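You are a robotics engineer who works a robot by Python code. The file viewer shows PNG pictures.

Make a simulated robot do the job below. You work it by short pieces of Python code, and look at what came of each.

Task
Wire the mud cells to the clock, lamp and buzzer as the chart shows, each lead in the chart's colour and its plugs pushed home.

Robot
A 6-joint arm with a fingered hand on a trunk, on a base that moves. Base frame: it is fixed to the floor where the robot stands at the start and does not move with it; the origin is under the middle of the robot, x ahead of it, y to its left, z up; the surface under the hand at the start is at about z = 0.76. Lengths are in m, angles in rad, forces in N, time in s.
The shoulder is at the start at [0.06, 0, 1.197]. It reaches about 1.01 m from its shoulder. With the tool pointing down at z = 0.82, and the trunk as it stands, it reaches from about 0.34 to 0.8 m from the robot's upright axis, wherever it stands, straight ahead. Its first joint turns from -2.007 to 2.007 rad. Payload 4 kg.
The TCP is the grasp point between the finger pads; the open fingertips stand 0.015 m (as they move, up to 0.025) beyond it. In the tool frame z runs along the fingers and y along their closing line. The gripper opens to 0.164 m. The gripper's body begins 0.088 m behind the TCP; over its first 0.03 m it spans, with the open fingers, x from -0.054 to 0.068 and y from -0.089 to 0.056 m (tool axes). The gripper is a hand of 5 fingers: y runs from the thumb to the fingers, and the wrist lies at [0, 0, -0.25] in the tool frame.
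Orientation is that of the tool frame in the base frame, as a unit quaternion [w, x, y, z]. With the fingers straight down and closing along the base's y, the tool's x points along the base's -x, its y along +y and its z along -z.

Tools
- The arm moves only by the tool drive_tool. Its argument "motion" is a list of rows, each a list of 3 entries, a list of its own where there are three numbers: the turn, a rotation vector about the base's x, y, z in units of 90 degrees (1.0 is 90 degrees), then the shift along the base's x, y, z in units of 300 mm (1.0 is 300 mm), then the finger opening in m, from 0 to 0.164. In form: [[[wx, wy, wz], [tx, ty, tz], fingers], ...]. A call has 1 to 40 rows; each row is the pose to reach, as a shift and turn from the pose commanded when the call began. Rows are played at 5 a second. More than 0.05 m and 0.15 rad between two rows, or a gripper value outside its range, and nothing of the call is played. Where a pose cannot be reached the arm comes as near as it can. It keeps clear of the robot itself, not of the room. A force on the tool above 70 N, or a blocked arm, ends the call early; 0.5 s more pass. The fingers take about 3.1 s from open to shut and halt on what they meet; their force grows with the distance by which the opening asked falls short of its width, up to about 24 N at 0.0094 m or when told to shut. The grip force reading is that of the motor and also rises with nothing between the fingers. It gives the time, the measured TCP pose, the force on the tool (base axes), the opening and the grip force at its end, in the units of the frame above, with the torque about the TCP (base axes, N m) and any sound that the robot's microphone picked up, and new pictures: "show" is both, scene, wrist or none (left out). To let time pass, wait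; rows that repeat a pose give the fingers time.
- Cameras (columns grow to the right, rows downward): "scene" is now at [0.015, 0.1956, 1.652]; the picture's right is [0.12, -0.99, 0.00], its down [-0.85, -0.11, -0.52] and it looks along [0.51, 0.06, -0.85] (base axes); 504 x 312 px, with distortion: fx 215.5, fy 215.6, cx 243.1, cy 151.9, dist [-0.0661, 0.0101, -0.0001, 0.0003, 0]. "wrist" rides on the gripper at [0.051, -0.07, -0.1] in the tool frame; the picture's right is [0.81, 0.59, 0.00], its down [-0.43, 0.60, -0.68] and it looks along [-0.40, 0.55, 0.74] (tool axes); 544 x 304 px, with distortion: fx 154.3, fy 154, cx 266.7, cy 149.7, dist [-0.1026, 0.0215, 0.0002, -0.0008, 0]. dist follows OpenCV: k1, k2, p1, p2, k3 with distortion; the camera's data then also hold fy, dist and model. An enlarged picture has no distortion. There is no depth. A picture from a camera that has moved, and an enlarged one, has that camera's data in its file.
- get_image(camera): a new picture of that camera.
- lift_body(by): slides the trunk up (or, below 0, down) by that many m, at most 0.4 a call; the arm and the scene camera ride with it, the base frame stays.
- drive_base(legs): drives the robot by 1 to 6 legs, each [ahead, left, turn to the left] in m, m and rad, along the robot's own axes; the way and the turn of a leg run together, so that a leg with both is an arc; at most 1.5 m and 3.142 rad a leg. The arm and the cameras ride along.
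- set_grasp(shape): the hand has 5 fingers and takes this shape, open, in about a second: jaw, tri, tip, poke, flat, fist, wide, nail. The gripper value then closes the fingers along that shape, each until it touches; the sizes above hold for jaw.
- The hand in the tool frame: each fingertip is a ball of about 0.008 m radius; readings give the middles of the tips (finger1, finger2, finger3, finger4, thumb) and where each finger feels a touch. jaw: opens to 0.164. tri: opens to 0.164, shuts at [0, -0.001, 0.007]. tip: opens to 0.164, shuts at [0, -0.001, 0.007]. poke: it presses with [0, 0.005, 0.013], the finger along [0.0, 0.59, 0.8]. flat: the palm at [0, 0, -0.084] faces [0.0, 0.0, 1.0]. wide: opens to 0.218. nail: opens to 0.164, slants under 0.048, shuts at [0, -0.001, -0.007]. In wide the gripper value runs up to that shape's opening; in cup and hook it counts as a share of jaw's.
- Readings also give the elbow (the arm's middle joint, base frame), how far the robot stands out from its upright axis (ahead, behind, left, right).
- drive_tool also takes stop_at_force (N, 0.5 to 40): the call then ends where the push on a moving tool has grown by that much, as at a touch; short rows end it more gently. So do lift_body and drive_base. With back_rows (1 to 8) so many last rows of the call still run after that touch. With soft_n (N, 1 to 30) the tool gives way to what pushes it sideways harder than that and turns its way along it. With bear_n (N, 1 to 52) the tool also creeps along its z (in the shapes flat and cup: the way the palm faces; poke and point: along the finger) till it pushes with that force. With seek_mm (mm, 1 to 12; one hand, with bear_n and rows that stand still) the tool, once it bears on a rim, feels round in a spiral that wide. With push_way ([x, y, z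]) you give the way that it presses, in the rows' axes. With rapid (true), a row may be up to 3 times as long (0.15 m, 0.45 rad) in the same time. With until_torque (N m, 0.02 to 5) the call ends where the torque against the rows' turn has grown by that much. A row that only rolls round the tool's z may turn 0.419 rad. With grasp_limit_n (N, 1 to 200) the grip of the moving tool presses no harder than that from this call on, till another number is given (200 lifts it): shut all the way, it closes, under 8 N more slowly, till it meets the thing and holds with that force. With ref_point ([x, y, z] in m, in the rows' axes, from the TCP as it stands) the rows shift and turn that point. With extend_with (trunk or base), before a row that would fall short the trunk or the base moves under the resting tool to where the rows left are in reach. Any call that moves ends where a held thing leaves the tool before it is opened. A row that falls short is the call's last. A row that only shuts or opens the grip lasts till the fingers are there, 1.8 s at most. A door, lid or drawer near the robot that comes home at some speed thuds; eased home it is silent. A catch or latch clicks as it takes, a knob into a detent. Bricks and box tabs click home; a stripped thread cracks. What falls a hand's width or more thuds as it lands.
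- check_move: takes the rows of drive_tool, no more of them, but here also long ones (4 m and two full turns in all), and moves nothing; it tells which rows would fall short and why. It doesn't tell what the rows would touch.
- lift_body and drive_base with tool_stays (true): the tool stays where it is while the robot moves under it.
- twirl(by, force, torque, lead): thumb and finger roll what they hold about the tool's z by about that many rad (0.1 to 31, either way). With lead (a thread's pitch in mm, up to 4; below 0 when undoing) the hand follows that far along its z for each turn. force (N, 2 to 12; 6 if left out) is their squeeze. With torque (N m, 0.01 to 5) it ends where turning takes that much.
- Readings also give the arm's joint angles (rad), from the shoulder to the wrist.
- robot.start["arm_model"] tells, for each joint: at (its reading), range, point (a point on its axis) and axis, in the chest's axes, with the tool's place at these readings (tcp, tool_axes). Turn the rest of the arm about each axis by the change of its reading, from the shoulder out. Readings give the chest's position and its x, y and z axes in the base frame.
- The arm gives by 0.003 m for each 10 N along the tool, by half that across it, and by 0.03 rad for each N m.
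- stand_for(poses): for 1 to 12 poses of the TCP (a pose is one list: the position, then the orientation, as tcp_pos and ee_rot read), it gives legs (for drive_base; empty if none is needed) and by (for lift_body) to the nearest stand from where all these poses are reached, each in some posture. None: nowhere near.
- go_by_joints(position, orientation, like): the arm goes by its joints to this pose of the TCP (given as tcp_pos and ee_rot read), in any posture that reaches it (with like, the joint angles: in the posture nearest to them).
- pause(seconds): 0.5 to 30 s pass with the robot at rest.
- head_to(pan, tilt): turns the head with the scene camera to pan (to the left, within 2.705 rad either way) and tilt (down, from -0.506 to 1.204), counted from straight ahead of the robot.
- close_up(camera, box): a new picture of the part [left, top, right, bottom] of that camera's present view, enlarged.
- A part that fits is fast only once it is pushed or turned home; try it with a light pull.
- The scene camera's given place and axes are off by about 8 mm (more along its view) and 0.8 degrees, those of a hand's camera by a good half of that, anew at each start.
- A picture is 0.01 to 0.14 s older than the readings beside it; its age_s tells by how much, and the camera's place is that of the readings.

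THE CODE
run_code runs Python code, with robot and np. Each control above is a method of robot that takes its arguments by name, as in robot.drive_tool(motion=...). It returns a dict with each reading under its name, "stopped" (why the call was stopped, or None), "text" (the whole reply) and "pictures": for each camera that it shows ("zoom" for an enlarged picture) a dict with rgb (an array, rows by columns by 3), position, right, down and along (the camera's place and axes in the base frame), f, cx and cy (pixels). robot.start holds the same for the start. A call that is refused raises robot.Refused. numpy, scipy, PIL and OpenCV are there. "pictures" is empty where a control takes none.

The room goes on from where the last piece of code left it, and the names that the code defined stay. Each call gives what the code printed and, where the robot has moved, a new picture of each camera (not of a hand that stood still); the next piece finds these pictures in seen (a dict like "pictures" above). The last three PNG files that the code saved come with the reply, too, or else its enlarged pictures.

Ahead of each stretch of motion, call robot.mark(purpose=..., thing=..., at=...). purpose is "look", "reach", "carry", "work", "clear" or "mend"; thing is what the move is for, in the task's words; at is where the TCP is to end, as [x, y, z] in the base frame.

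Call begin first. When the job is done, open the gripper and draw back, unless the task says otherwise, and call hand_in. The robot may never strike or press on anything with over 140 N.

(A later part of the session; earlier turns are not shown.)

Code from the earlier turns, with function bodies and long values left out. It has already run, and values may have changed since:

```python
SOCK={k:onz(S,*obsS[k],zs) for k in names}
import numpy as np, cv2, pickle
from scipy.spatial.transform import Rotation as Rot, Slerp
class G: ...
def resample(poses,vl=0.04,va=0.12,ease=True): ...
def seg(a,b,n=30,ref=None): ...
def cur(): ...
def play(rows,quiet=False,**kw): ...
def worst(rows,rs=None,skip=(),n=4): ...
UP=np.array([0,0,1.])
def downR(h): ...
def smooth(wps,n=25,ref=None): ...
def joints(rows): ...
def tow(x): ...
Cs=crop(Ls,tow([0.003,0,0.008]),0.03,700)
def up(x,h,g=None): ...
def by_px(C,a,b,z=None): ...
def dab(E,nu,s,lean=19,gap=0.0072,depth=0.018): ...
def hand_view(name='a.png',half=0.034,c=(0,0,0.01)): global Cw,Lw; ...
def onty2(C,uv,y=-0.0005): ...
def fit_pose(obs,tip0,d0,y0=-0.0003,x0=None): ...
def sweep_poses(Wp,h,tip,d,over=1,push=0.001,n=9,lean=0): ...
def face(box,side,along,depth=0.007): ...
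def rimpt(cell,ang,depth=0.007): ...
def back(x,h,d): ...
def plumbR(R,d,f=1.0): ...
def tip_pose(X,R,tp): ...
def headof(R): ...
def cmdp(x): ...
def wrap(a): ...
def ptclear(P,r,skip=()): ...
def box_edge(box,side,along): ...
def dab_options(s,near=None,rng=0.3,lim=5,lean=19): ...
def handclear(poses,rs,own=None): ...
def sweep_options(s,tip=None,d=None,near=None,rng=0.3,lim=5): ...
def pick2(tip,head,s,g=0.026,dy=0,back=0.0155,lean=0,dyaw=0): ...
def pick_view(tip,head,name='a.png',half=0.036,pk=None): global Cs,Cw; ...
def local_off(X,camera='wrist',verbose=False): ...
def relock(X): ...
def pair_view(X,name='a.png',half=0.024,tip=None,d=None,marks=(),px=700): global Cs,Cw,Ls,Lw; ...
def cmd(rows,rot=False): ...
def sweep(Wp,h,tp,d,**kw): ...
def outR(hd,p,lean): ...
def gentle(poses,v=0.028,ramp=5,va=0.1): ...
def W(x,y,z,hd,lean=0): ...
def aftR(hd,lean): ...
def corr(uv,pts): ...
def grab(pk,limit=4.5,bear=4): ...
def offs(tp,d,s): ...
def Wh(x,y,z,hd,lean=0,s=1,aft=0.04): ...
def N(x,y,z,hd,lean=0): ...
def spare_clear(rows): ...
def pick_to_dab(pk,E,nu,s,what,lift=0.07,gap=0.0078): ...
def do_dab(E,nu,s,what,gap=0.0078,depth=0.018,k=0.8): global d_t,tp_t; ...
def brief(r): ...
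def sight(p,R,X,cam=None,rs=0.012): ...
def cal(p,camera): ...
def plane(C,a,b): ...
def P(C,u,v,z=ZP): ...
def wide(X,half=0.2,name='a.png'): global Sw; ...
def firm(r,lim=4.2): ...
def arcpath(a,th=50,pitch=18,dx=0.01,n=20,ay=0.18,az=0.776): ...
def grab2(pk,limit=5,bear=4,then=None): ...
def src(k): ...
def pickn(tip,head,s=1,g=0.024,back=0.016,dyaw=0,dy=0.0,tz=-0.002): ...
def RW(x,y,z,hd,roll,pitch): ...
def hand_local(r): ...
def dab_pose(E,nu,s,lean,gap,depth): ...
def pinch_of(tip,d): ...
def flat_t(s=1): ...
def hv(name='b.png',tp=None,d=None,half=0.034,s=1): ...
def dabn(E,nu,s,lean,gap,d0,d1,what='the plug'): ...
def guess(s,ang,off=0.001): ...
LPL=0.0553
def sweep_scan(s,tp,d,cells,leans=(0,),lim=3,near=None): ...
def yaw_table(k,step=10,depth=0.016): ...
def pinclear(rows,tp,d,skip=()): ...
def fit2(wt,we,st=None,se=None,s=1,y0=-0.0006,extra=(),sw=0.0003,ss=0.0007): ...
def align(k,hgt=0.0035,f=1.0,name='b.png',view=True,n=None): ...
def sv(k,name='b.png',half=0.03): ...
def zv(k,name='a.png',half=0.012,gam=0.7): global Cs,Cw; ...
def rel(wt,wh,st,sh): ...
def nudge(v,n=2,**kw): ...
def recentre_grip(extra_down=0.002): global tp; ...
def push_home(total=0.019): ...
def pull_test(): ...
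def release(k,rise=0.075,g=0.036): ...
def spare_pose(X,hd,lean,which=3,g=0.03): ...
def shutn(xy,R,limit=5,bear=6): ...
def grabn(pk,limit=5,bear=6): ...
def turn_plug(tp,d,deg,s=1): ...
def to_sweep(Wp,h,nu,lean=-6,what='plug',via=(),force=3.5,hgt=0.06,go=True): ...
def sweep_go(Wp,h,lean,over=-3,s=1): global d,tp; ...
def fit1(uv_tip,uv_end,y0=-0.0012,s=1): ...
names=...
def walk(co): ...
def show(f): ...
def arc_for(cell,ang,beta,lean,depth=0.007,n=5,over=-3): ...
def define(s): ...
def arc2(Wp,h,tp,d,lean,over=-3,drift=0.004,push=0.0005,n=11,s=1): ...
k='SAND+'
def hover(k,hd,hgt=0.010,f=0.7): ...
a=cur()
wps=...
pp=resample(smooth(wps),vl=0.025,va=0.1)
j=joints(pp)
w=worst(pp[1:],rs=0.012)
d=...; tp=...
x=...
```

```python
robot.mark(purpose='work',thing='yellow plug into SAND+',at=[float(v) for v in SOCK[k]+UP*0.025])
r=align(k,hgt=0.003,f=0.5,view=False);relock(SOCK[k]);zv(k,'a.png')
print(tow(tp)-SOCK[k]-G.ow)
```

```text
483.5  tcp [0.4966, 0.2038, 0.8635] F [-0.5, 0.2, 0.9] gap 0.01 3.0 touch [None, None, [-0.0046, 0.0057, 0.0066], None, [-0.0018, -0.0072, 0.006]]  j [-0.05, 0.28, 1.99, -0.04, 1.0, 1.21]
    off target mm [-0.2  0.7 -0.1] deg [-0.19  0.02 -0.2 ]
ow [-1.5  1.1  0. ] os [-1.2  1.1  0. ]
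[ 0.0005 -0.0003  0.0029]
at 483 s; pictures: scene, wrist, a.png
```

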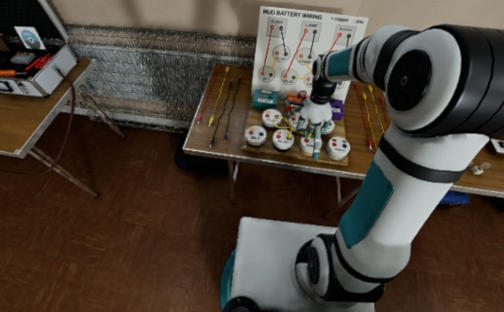

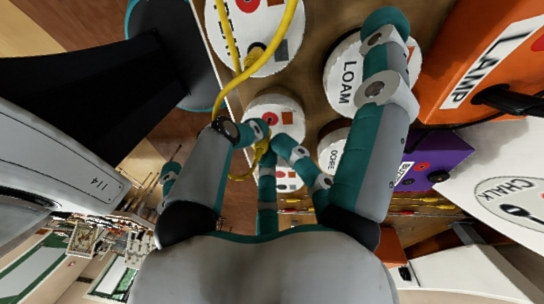

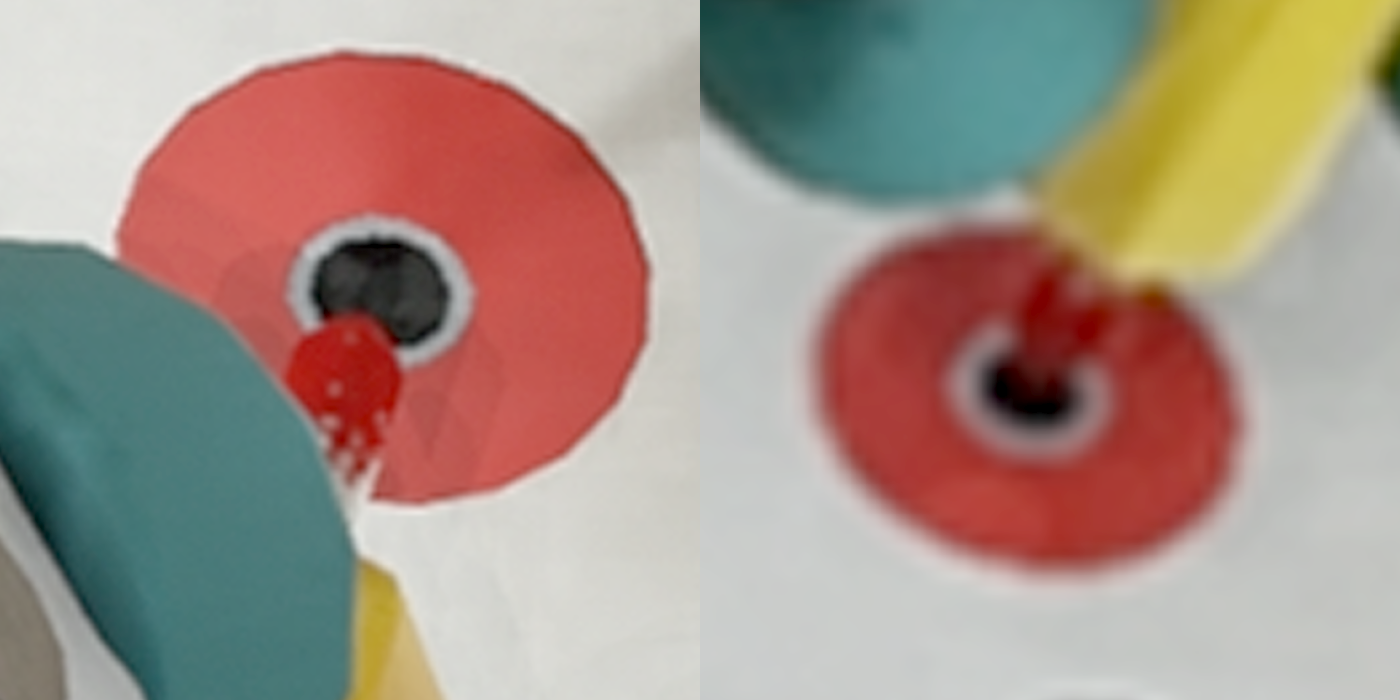

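```python
e=rel((345,372),(380,291),(1054,342),(1030,390));print(G.R.apply(d))
```

```text
tip - hole mm [-0.71  0.1   4.67] miss 0.1 model [ 0.5 -0.3  2.9]
[ 0.0869  0.0048 -0.9962]
at 483 s; pictures: none, as the robot has not moved
```

```python
define('''
def enter(e,depth=0.005,fix=0.85):
    """e: the round end's middle against the hole. Sinks it to depth under the socket's top and brings the pinch over the hole"""
    w=G.R.apply(d);L=np.linalg.norm(tp-pinch_of(tp,d))-0.002
    side=np.r_[w[:2]*L*fix,0];a=cur();rows=[]
    zs=list(np.linspace(e[2],0.0012,max(2,int(np.ceil((e[2]-0.0012)/0.002))+1))[1:])+list(np.linspace(0.0012,-depth,6)[1:])
    for z in zs:
        u=np.clip((-0.0005-z)/(depth-0.0005),0,1)
        rows.append((a[0]+np.array([-e[0],-e[1],z-e[2]])+side*u,a[1],0.0))
    r=play(rows+[rows[-1]],stop_at_force=2.2)
    return r
''')
r=enter(e)
relock(SOCK[k]);pair_view(SOCK[k]+G.ow+UP*0.02,'b.png',half=0.03,marks=[SOCK[k]+G.ow])
```

```text
485.7 STOP stopped in row 8: the force on the tool changed by as much as was aske tcp [0.4996, 0.2042, 0.8551] F [-0.5, 0.7, 0.1] gap 0.01 3.2 touch [None, None, [-0.0038, 0.0063, 0.006], None, [-0.0023, -0.0065, 0.0058]]  j [-0.05, 0.31, 1.99, -0.04, 0.98, 1.21]
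    off target mm [-0.3  1.1  1.1] deg [-0.19  0.02 -0.2 ]
ow [-1.6  0.8  0. ] os [-0.9  1.   0. ]
at 486 s; pictures: scene, wrist, b.png
```

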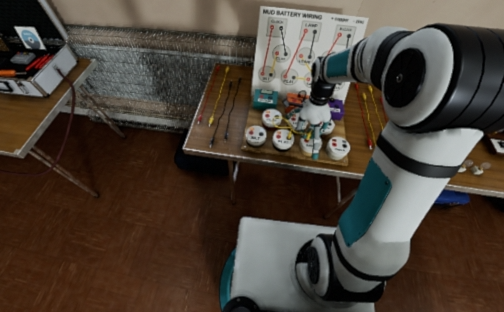

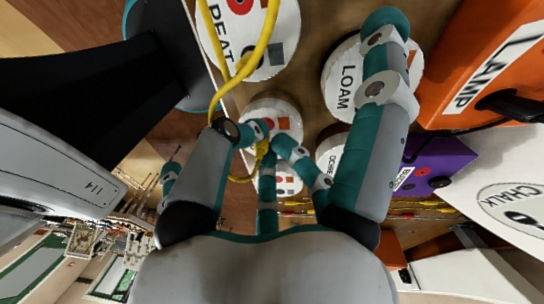

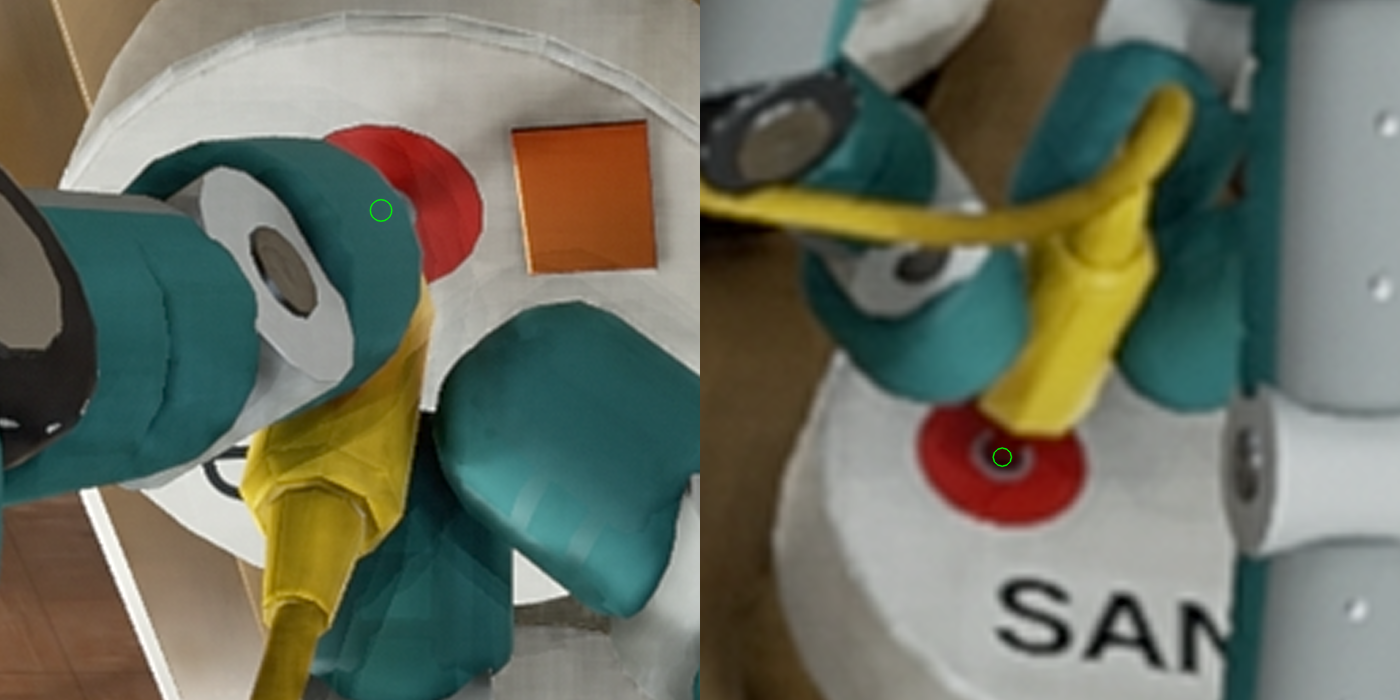

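```python
tp,d=fit3([('w',LPL,(297,614),0.4),('w',0.0445,(318,520),0.6),('s',0.006,(1002,456),0.7),('s',0.0165,(1037,402),0.8),('s',0.0445,(1108,250),0.9)],through=(-0.003,-0.0001,0.006))
print(tow(tp)-SOCK[k]-G.ow,G.R.apply(d))
define('''
def regrip(k,reach=0.031,g=0.018):
    """pin stands in the hole: ease the fingers, put the upright hand on the socket's axis, shut"""
    global tp,d
    a=cur();Rv=downR(headof(G.R));tipw=tow(tp);H=SOCK[k]+G.ow
    c=np.r_[H[:2],tipw[2]+reach]
    b=cmd([(c-Rv.apply([0,-0.0006,G.tz]),Rv,g)],rot=True)[0]
    m=seg((a[0],a[1],g),b,3,ref=np.array([0,0,G.tz]))
    r=play(m+[(b[0],b[1],0.0),(b[0],b[1],0.0)],grasp_limit_n=10)
    d=G.R.inv().apply(-UP);tp=np.array([0,-0.0006,G.tz])+d*reach
    return r
''')
r=regrip(k)
print(G.tips[[1,2,4]].tolist())
relock(SOCK[k]);sv(k,'b.png')
```

```text
tip [-0.0002 -0.0002  0.0407] down 80.8 side 0.9 pinch [-0.0057 -0.0008  0.0066] to tip 0.0345 offs 5.6 res [0.6 1.4 1.  0.9 0.5 3.6]
[ 0.0011 -0.0005 -0.0062] [ 0.017   0.0117 -0.9998]
488.4  tcp [0.4934, 0.2021, 0.8505] F [-0.9, -0.3, 0.9] gap 0.007 7.3 touch [None, [0.0023, 0.0034, 0.0067], [-0.0042, 0.0054, 0.0064], None, [0.0002, -0.0059, 0.0067]]  j [-0.03, 0.22, 2.12, -0.01, 0.81, 1.17]
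    off target mm [ 0.4 -0.4 -1.8] deg [-0.25  0.06 -0.15]
[[0.0057, 0.0093, 0.0056], [-0.0083, 0.0111, 0.007], [0.0003, -0.0114, 0.0068]]
ow [-3.5  1.3  0. ] os [-0.9  0.9  0. ]
tip - socket [ 2.3 -0.9 -8. ] dir [-0. -0. -1.]
at 488 s; pictures: scene, wrist, b.png
```

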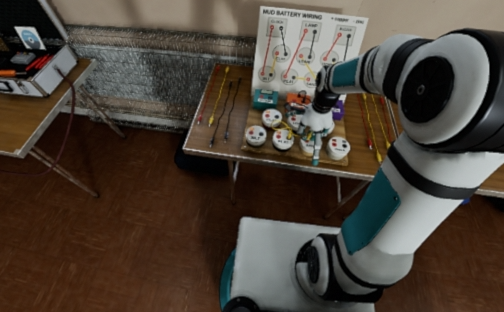

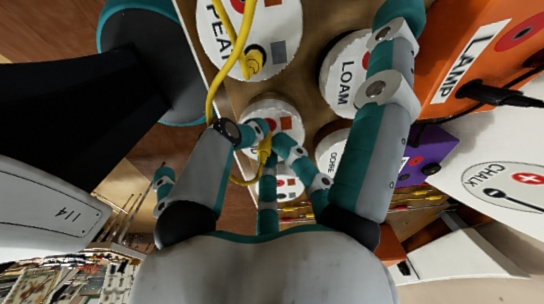

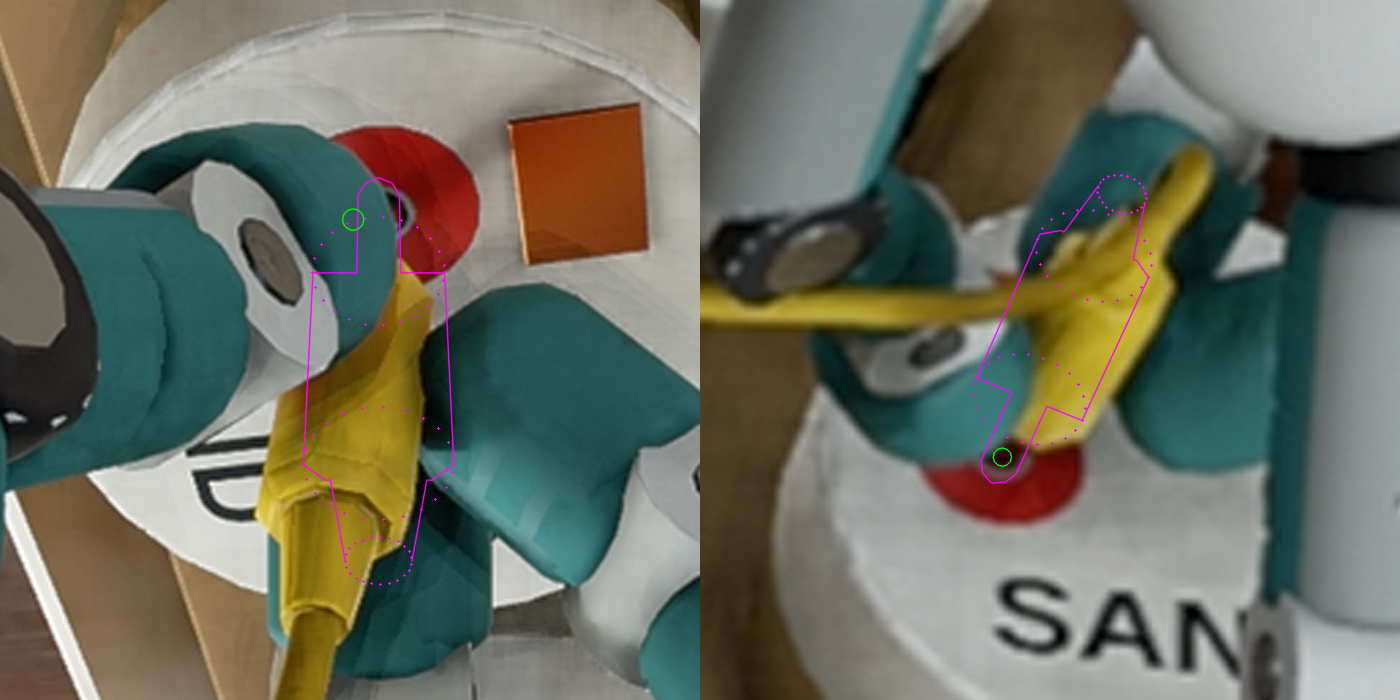

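```python
Cs['position']=Cs['position']+np.array([-0.0013,0.0009,0])-G.ow;G.ow=np.array([-0.0013,0.0009,0])
tp,d=fit3([('w',LPL,(315,620),0.4),('w',0.0445,(330,525),0.6),('w',0.006,(380,212),0.5),('s',0.006,(1002,456),1.2),('s',0.0445,(1118,268),1.5)],through=(-0.0012,0.0,0.0066))
print(tow(tp)-SOCK[k]-G.ow,G.R.apply(d))
R=plumbR(G.R,d,0.7);piv=tp-d*0.004
b=cmd([(tow(piv)-R.apply(piv),R,0.0)],rot=True)[0];print((b[0]-G.cpos)*1000,handclear([up(b,-0.011)],0.012,'SAND'))
a=cur()
rows=[seg(a,b,3)[1],up(b,-0.001)]+[up(b,-z) for z in np.arange(0.003,0.0185,0.0025)]
r=play(rows,grasp_limit_n=24,stop_at_force=19)
pair_view(SOCK[k]+G.ow+UP*0.015,'b.png',half=0.03)
```

```text
tip [ 0.0016 -0.0012  0.0356] down 82.6 side -0.3 pinch [-0.0022 -0.001   0.006 ] to tip 0.0299 offs 1.4 res [0.8 1.2 0.6 0.4 0.9 1.7]
[ 0.0013  0.0005 -0.0062] [ 0.1136  0.0547 -0.992 ]
[ 2.5241  1.2149 -0.0309] (3.5, 'LOAM', 'spare0')
490.5  tcp [0.4971, 0.203, 0.8381] F [-0.7, -1.3, 8.2] gap 0.0071 23.6 touch [[0.0896, -0.0235, 0.0081], [0.002, 0.0038, 0.0059], [-0.0058, 0.0063, 0.0073], None, [0.0003, -0.0059, 0.0062]] HEARD snap j [-0.05, 0.3, 2.05, -0.05, 0.87, 1.22]
    off target mm [ 1.6 -0.7  3.8] deg [-0.08 -0.02  0.11]
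at 490 s; pictures: scene, wrist, b.png
```

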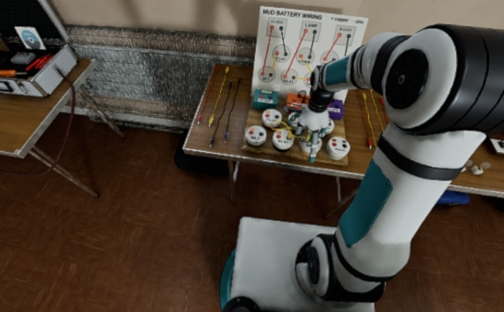

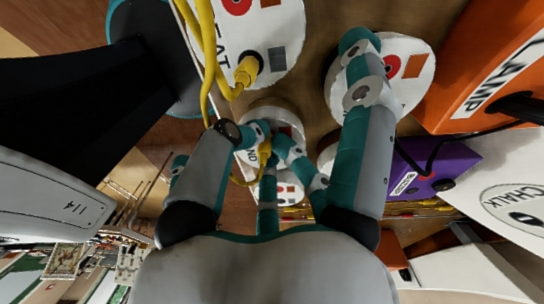

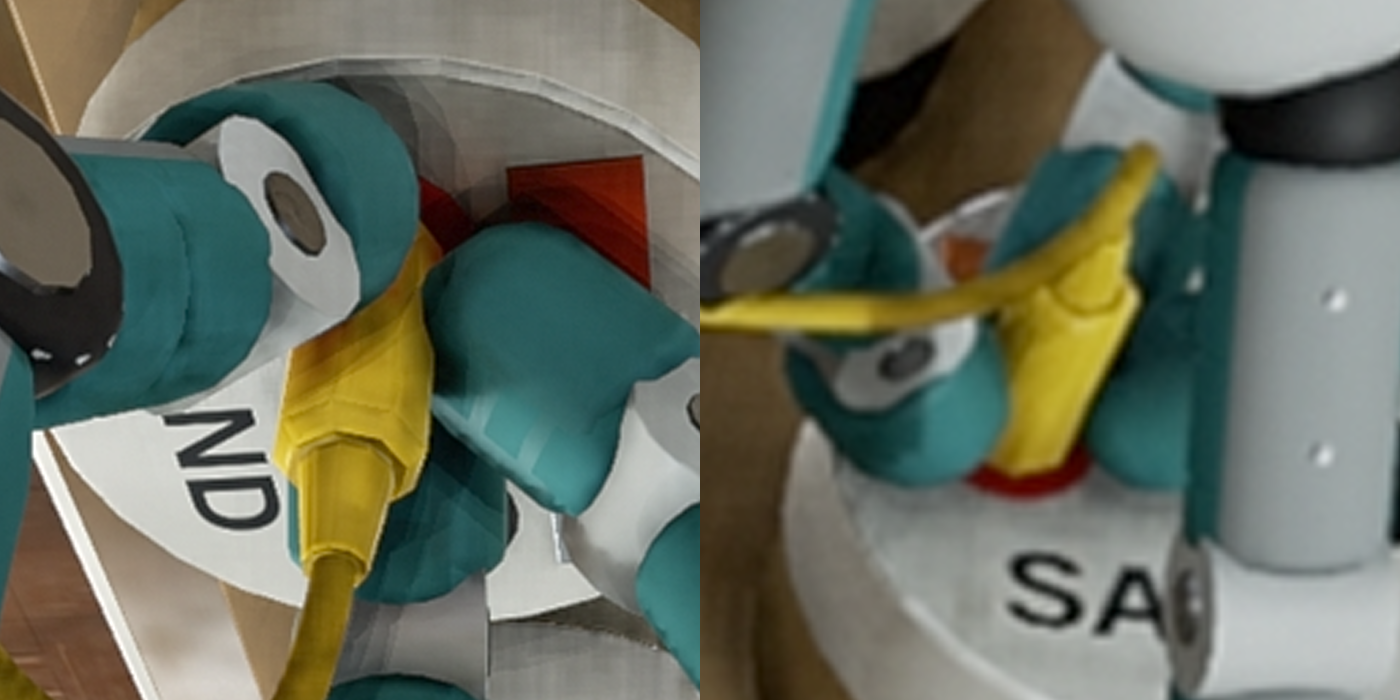

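```python
define('''
def pull(h=0.0065):
    z0=G.p[2];b=np.r_[G.cpos[:2],G.p[2]];R=G.cRt
    r=play([(b,R,0.0),(b+UP*h*0.55,R,0.0),(b+UP*h,R,0.0),(b+UP*h,R,0.0),(b+UP*h,R,0.0)])
    print('   rose',round((G.p[2]-z0)*1000,1),'mm; pull',r.get('mean force'));return r
''')
robot.mark(purpose='work',thing='light pull on the yellow plug in SAND+',at=[float(v) for v in G.p+UP*0.004])
r=pull()
pair_view(SOCK[k]+G.ow+UP*0.015,'b.png',half=0.03)
```

```text
492.1  tcp [0.4956, 0.2029, 0.843] F [1.1, -0.3, -0.9] gap 0.0071 16.8 touch [None, [0.0021, 0.0043, 0.0052], [-0.0052, 0.0054, 0.0066], None, [-0.0005, -0.0061, 0.0057]]  j [-0.05, 0.28, 2.05, -0.05, 0.88, 1.22]
    off target mm [ 0.1 -0.8 -1.6] deg [ 0.03  0.   -0.01]
   rose 4.9 mm; pull [0.86, 0.81, -1.58]
at 492 s; pictures: scene, wrist, b.png
```

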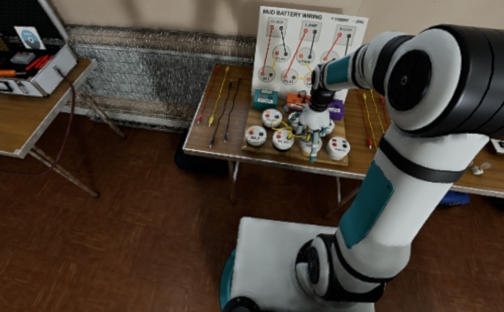

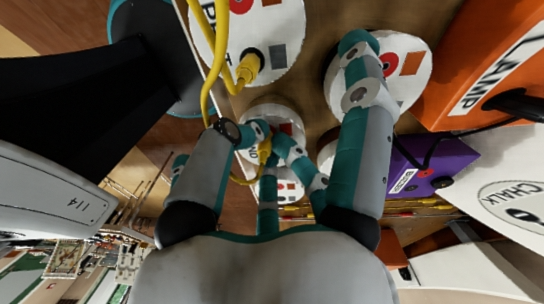

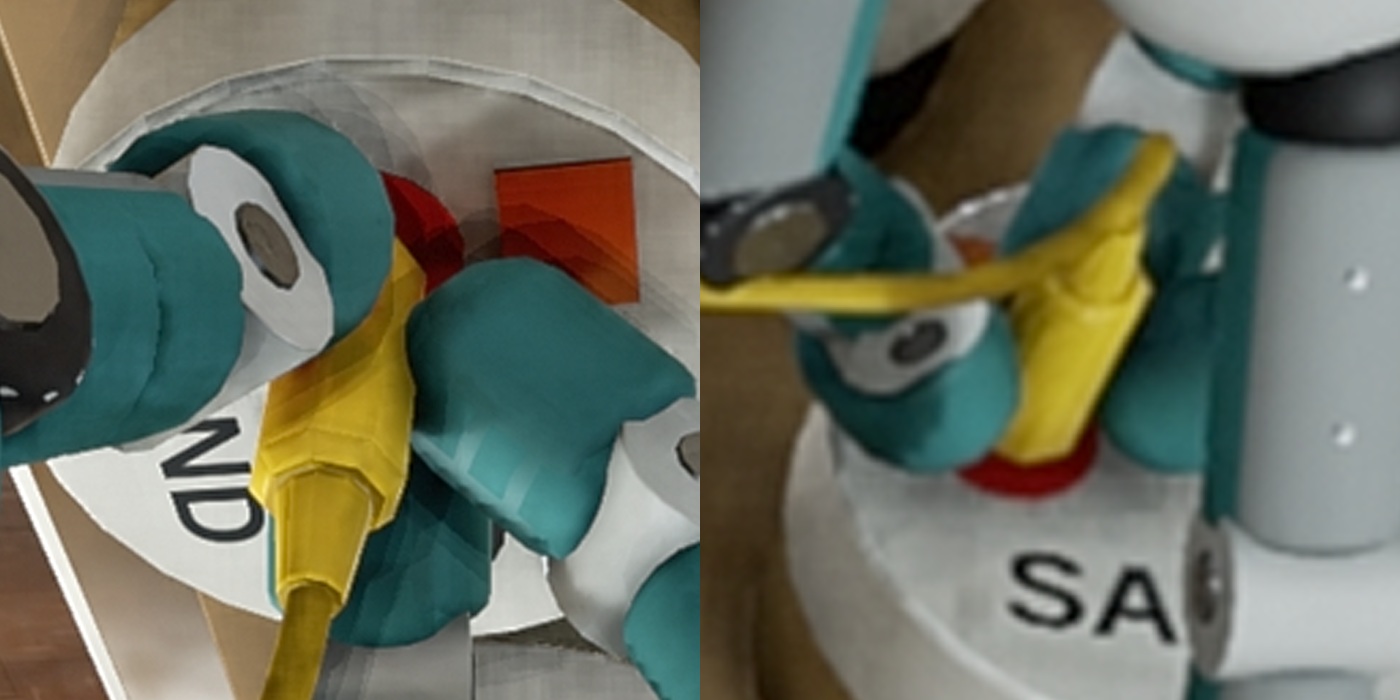

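```python
a=cur()
r=play([up(a,0.0025)]*4);print(r.get('mean force'))
pair_view(SOCK[k]+G.ow+UP*0.015,'b.png',half=0.03)
```

```text
493.1  tcp [0.496, 0.2043, 0.8468] F [-0.7, 0.1, 0.4] gap 0.0067 16.9 touch [None, [0.0027, 0.004, 0.0064], [-0.0054, 0.0063, 0.007], None, [0.0, -0.0058, 0.0073]]  j [-0.05, 0.28, 2.05, -0.04, 0.89, 1.22]
    off target mm [ 0.5  0.6 -0.3] deg [ 0.03  0.   -0.01]
[-0.47, 0.19, -0.06]
at 493 s; pictures: scene, wrist, b.png
```

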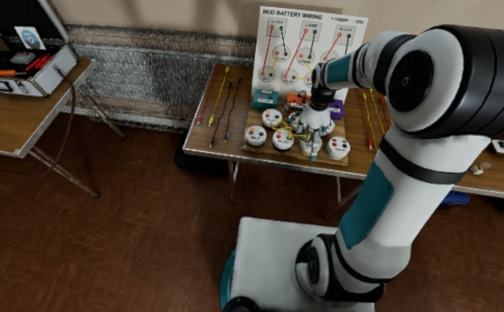

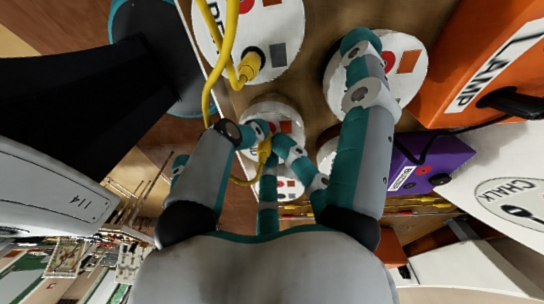

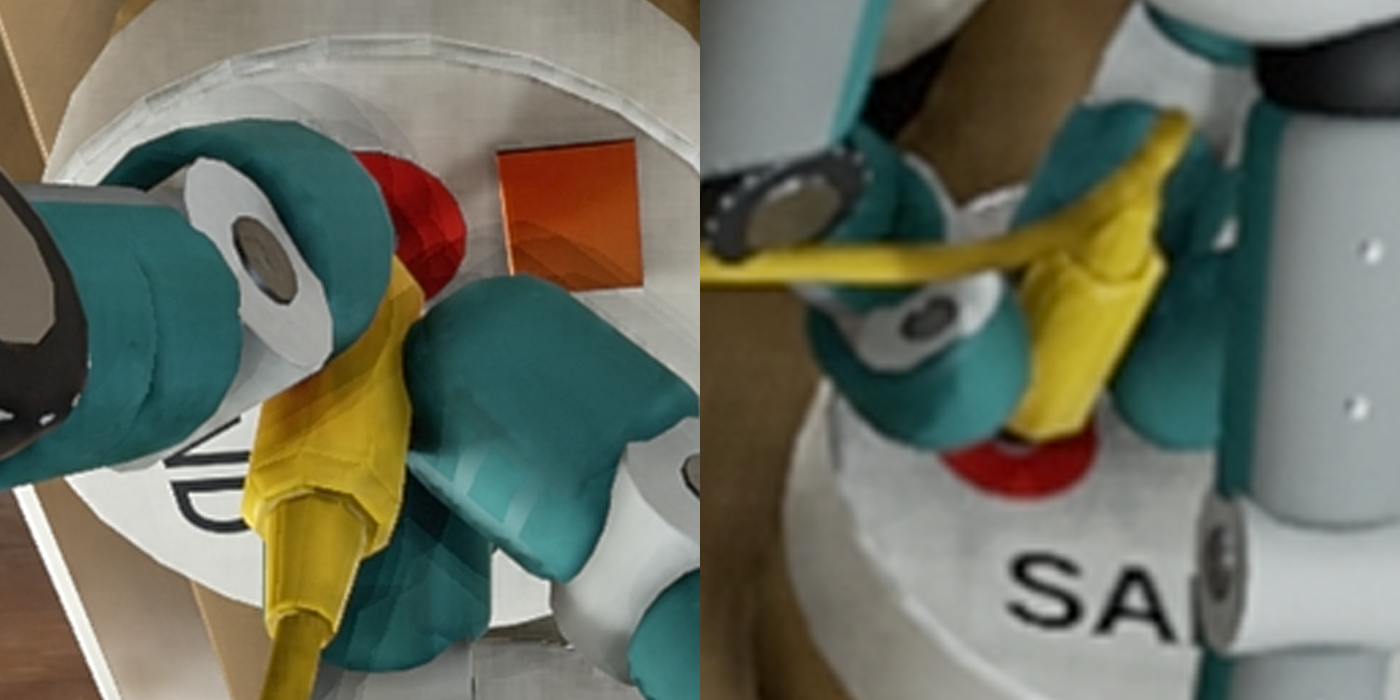

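```python
robot.mark(purpose='mend',thing='yellow plug: lift it clear of SAND+ to press it home again',at=[float(v) for v in G.p+UP*0.013])
a=cur();pc=tow(np.array([-0.001,-0.0005,G.tz]));Rz=Rot.from_rotvec([0,0,np.radians(7)])
b=(pc+Rz.apply(a[0]-pc)+(a[0]-G.p)*0+UP*0.0125,Rz*a[1],0.0)
r=play(seg(a,b,5)[1:],grasp_limit_n=7)
relock(SOCK[k]);pair_view(SOCK[k]+G.ow+UP*0.02,'b.png',half=0.03,marks=[SOCK[k]+G.ow])
```

```text
494.4  tcp [0.4948, 0.203, 0.8599] F [0.6, 0.0, 0.5] gap 0.0067 5.0 touch [None, [0.0021, 0.0041, 0.0068], [-0.0048, 0.0056, 0.0073], None, [-0.0003, -0.006, 0.0075]] HEARD pop j [-0.06, 0.25, 2.05, -0.06, 0.92, 1.11]
    off target mm [-0.8 -0.9  0.3] deg [-0.22 -0.1   0.1 ]
ow [-1.4  0.   0. ] os [-1.   0.9  0. ]
at 494 s; pictures: scene, wrist, b.png
```

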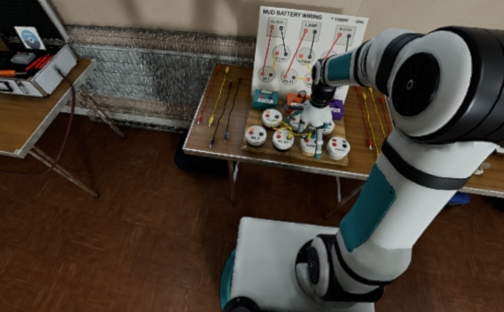

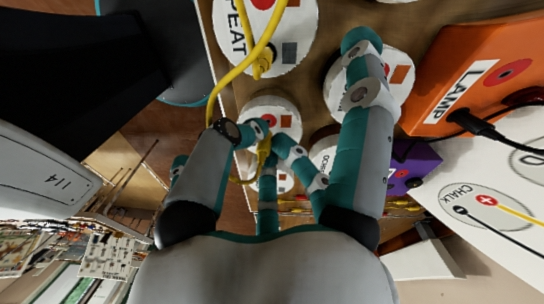

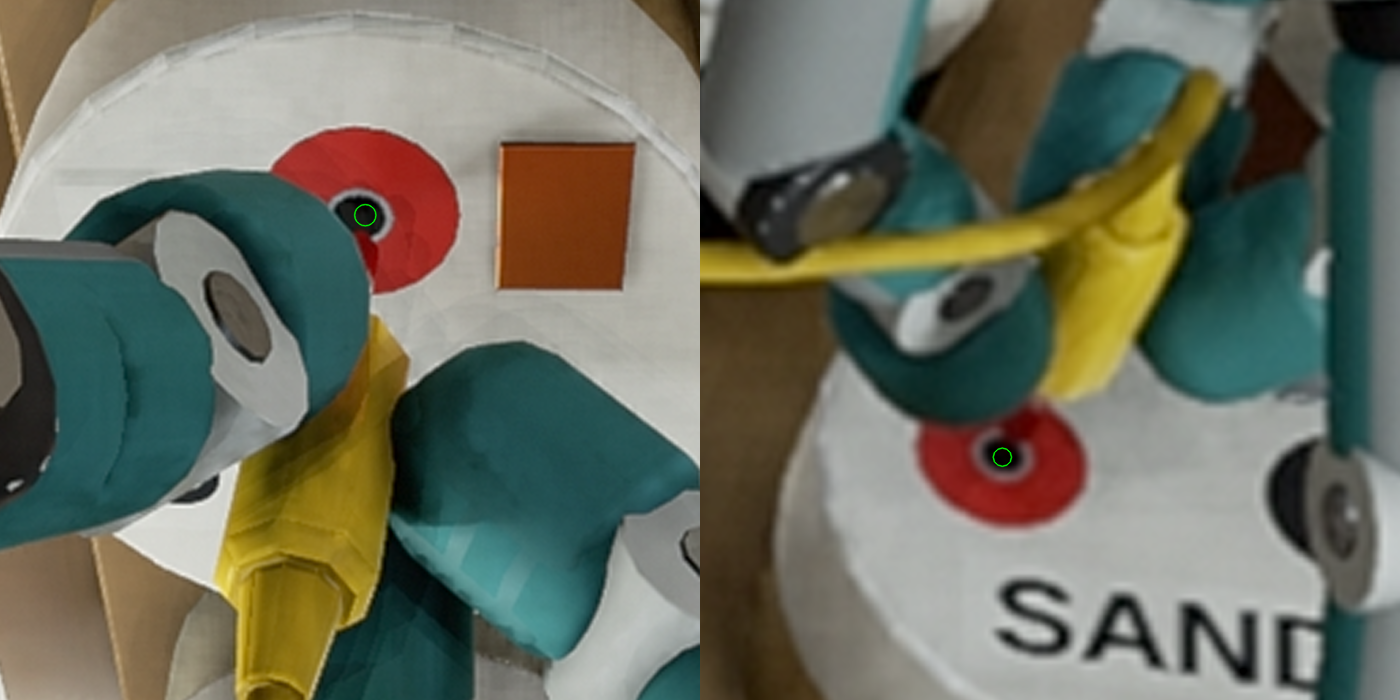

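```python
tp,d=fit3([('w',0.002,(357,250),0.5),('w',LPL,(272,700),0.7),('w',0.0445,(293,598),0.5),('s',0.002,(1016,425),0.9),('s',0.0445,(1135,212),1.0)],through=(-0.0012,0.0,0.007))
print(tow(tp)-SOCK[k]-G.ow,G.R.apply(d))
zv(k,'a.png')
```

```text
tip [ 0.0013 -0.0006  0.0351] down 81.9 side 0.4 pinch [-0.0028 -0.0008  0.0061] to tip 0.0293 offs 2.5 res [0.7 0.9 0.6 0.2 0.7 2.1]
[0.0001 0.0001 0.0038] [ 0.0507  0.0173 -0.9986]
at 494 s; pictures: a.png
```

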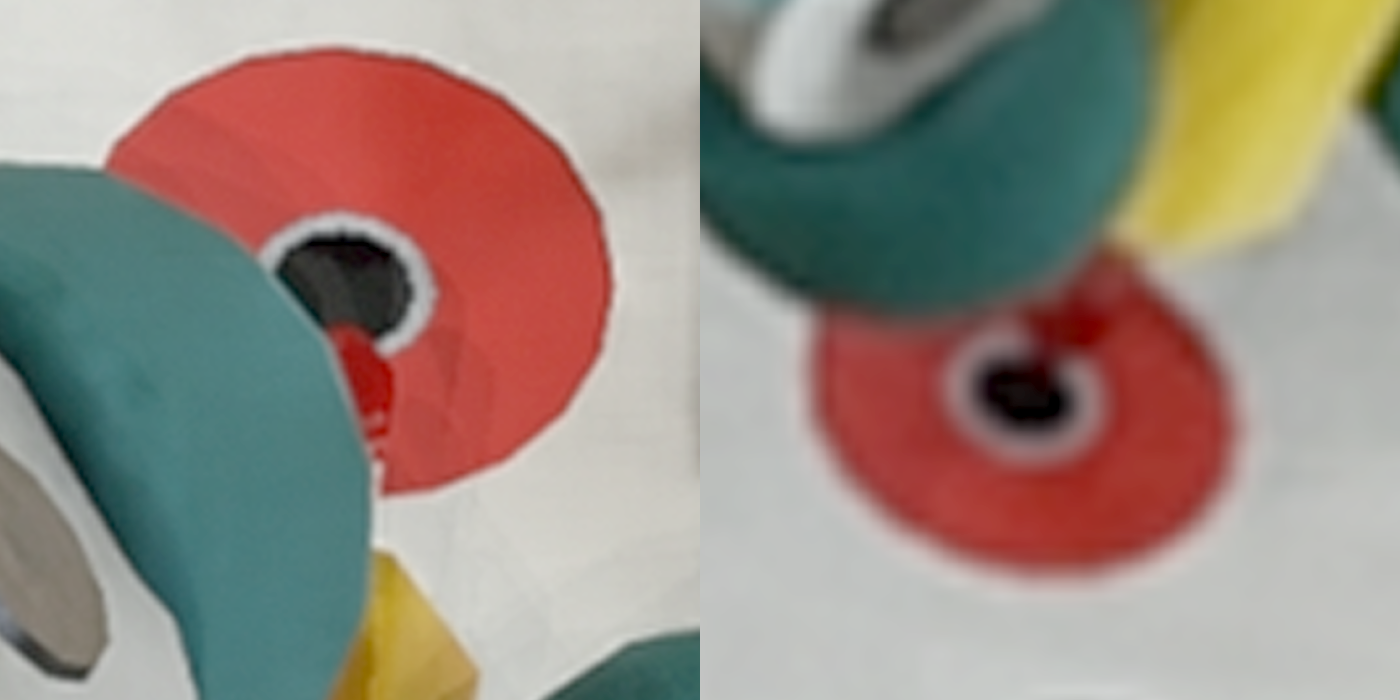

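```python
robot.mark(purpose='work',thing='press the yellow plug home in SAND+',at=[float(v) for v in G.p-UP*0.02])
e=rel((340,380),(345,288),(1060,325),(1025,395))
r=enter(e,fix=0.9)
a=cur();z0=G.p[2]
r=play([up(a,-0.0005)]+[up(a,-z) for z in np.arange(0.003,0.0225,0.0024)],grasp_limit_n=24,stop_at_force=16)
print('sank',(z0-G.p[2])*1000)
pair_view(SOCK[k]+G.ow+UP*0.015,'b.png',half=0.03)
```

```text
tip - hole mm [ 0.14 -0.2   5.1 ] miss 0.02 model [0.1 0.1 3.8]
496.5 STOP stopped in row 8: the force on the tool changed by as much as was aske tcp [0.4952, 0.2042, 0.8511] F [-0.7, 0.0, -0.1] gap 0.0068 6.9 touch [None, [0.0024, 0.0042, 0.0062], [-0.0047, 0.0046, 0.0065], None, [0.0, -0.0065, 0.007]]  j [-0.06, 0.27, 2.05, -0.06, 0.9, 1.11]
    off target mm [-1.5 -0.3  1.6] deg [-0.26  0.01 -0.01]
499.2 STOP stopped in row 10: the force on the tool changed by as much as was ask tcp [0.497, 0.2045, 0.8376] F [1.3, 1.2, 1.7] gap 0.0071 24.2 touch [None, [0.0012, 0.004, 0.0062], [-0.0056, 0.0063, 0.0071], None, [-0.0006, -0.0059, 0.0051]] HEARD snap j [-0.06, 0.3, 2.05, -0.06, 0.87, 1.11]
    off target mm [1.8 0.3 8.7] deg [0. 0. 0.]
sank 13.499999999999957
at 499 s; pictures: scene, wrist, b.png
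```

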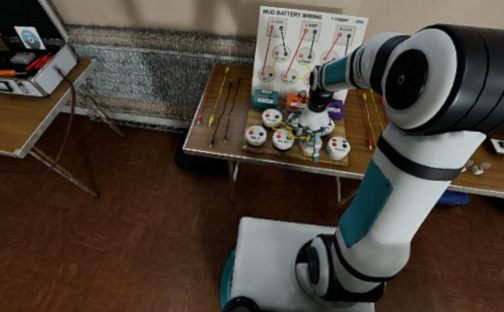

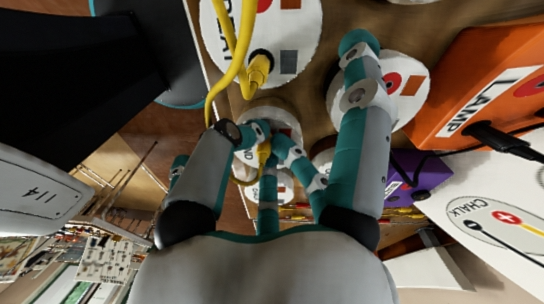

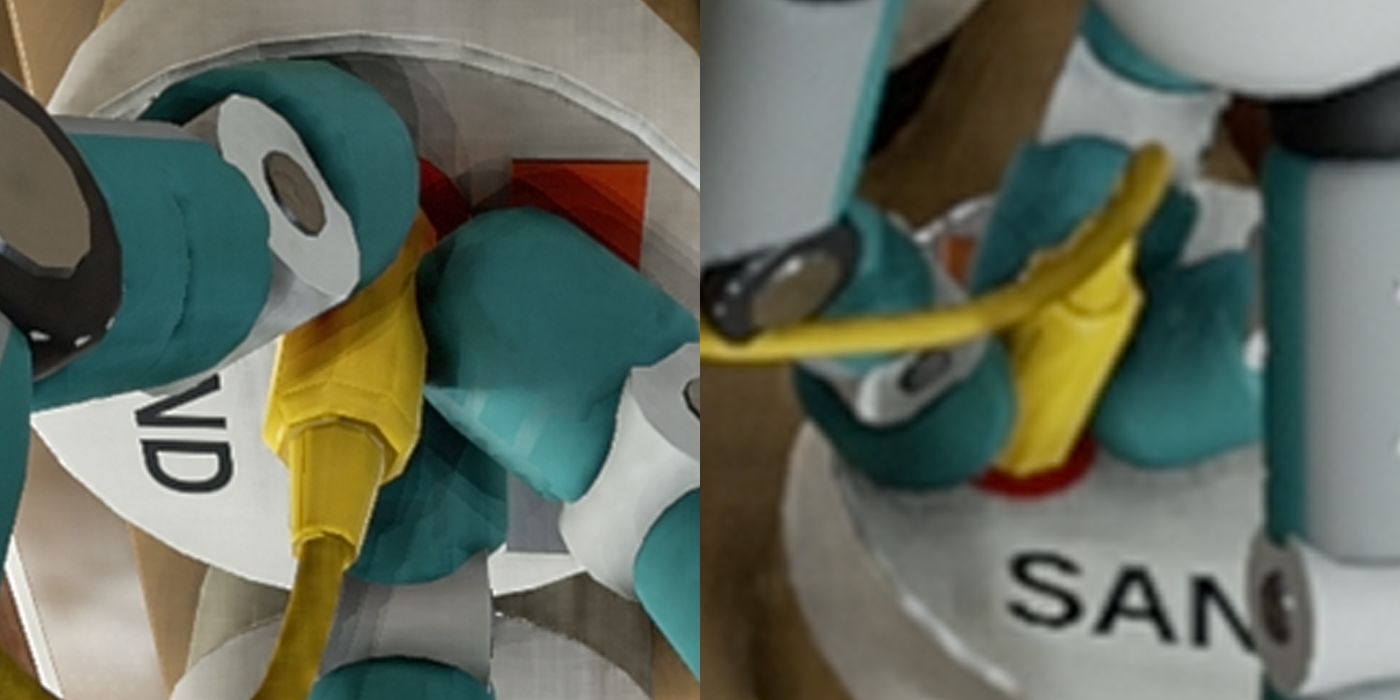

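```python
define('''
def pull(h=0.003):
    z0=G.p[2];b=np.r_[G.cpos[:2],G.p[2]];R=G.cRt
    robot.mark(purpose='work',thing='light pull on the plug in '+k.replace('-','−'),at=[float(v) for v in b+UP*h])
    r=play([(b+UP*h*0.5,R,0.0),(b+UP*h,R,0.0),(b+UP*h,R,0.0),(b+UP*h,R,0.0),(b+UP*h,R,0.0)])
    print('   rose',round((G.p[2]-z0)*1000,1),'mm; pull',r.get('mean force'));return r
''')
r=pull(0.003)
pair_view(SOCK[k]+G.ow+UP*0.015,'b.png',half=0.03)
```

```text
500.3  tcp [0.4969, 0.2051, 0.8392] F [1.2, 1.9, -4.6] gap 0.0065 23.9 touch [None, [0.0018, 0.0036, 0.0063], [-0.0042, 0.0059, 0.0071], None, [-0.0012, -0.0063, 0.0055]]  j [-0.06, 0.29, 2.05, -0.06, 0.87, 1.11]
    off target mm [-0.1  0.6 -1.4] deg [0. 0. 0.]
   rose 1.6 mm; pull [1.04, 1.65, -4.64]
at 500 s; pictures: scene, wrist, b.png
```

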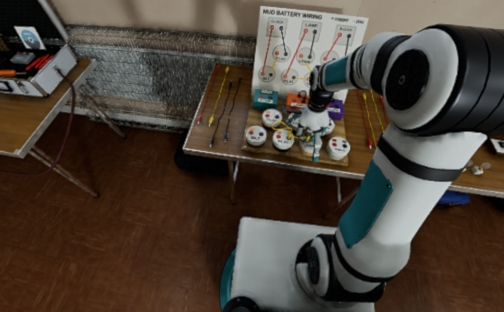

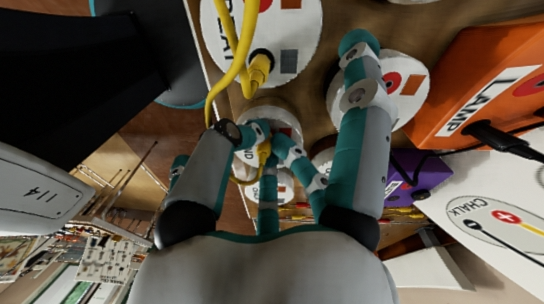

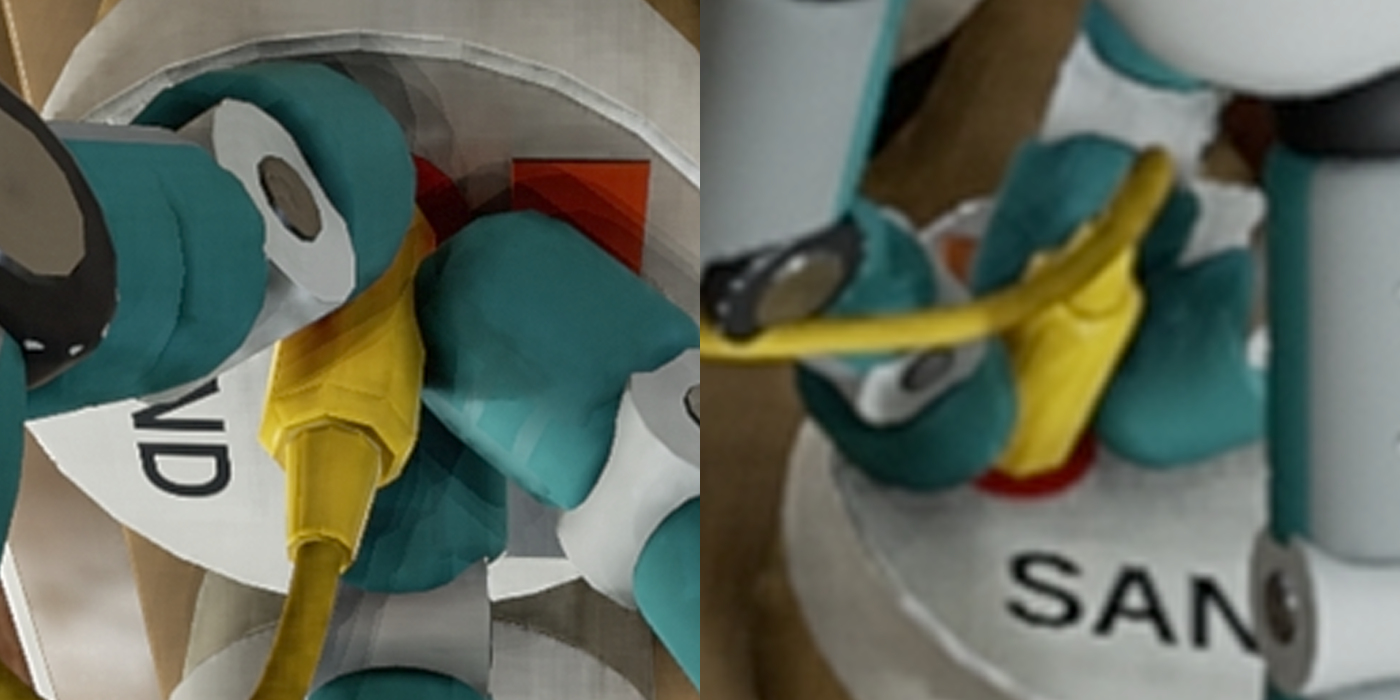

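```python
r=release(k,rise=0.095,g=0.04)
wide((0.56,0.25,0.83),0.22,'a.png')
```

```text
502.9  tcp [0.4959, 0.2041, 0.9338] F [-0.8, 0.4, 0.0] gap 0.0417 0.1 touch None  j [-0.06, 0.14, 1.98, -0.05, 1.1, 1.1]
    off target mm [-1.1 -0.4 -0.4] deg [ 0.04 -0.11  0.11]
at 503 s; pictures: scene, wrist, a.png
```

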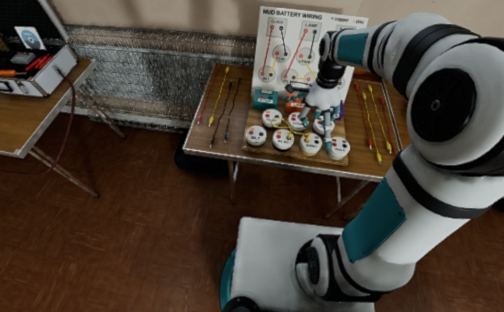

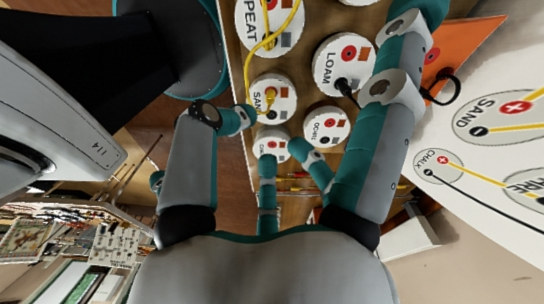

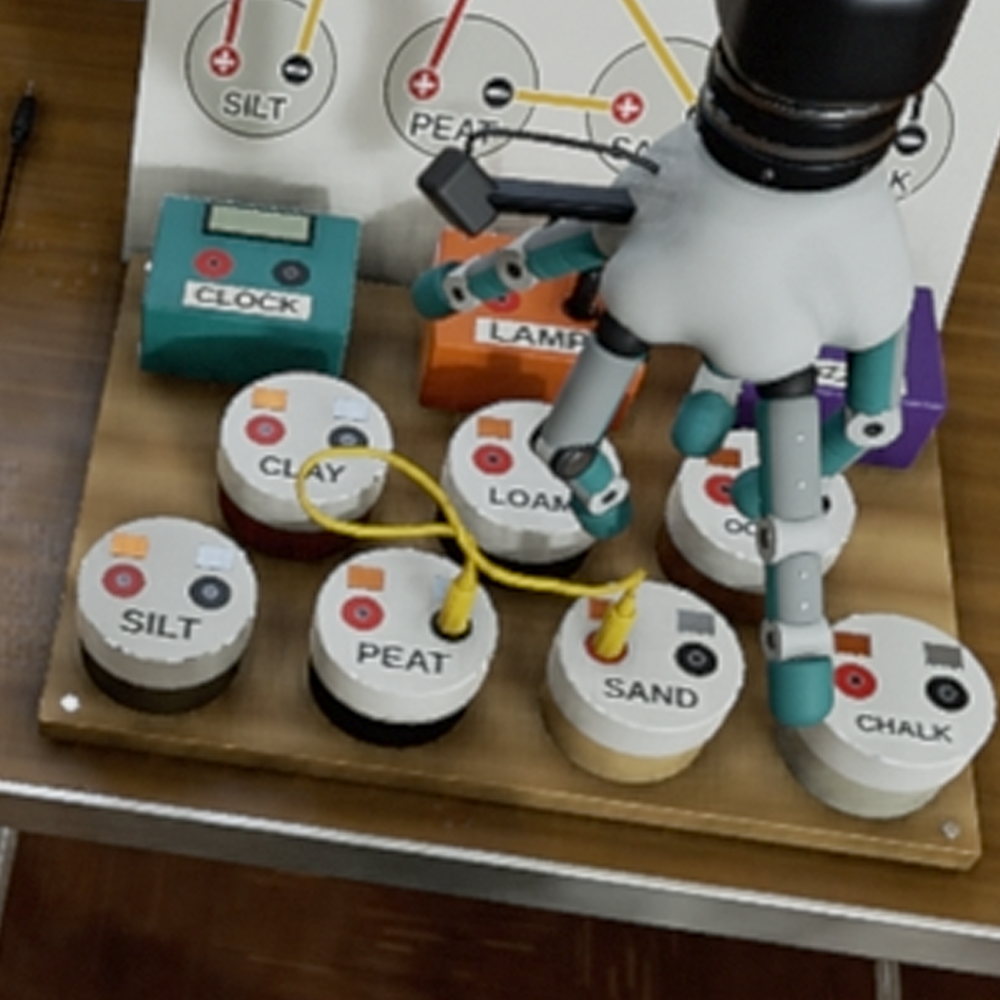

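```python
wide((0.66,-0.08,0.767),0.27,'a.png')
print({k_:v for k_,v in Sw.items() if k_!='rgb'})
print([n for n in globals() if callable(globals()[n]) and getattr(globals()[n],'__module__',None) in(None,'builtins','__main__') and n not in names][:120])
```

```text
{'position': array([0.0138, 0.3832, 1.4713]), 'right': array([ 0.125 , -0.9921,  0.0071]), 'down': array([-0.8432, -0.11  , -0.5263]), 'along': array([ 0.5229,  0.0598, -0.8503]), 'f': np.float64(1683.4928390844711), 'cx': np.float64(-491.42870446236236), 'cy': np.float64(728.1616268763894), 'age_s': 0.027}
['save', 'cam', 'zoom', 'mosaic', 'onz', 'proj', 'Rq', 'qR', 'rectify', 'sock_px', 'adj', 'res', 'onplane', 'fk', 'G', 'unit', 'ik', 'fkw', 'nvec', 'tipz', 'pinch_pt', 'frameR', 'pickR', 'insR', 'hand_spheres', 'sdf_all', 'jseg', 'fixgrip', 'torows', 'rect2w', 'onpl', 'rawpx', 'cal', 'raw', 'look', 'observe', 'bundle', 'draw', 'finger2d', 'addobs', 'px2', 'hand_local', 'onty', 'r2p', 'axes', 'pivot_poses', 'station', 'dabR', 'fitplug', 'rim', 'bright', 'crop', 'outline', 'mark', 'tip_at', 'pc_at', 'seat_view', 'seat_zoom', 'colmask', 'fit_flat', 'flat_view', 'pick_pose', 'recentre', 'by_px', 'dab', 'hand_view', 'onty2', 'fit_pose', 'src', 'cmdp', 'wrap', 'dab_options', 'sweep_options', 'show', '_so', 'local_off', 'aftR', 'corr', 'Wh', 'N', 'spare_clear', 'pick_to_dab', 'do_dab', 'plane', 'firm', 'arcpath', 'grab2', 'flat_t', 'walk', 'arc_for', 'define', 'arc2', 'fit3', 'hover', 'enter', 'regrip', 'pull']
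at 503 s; pictures: a.png
```

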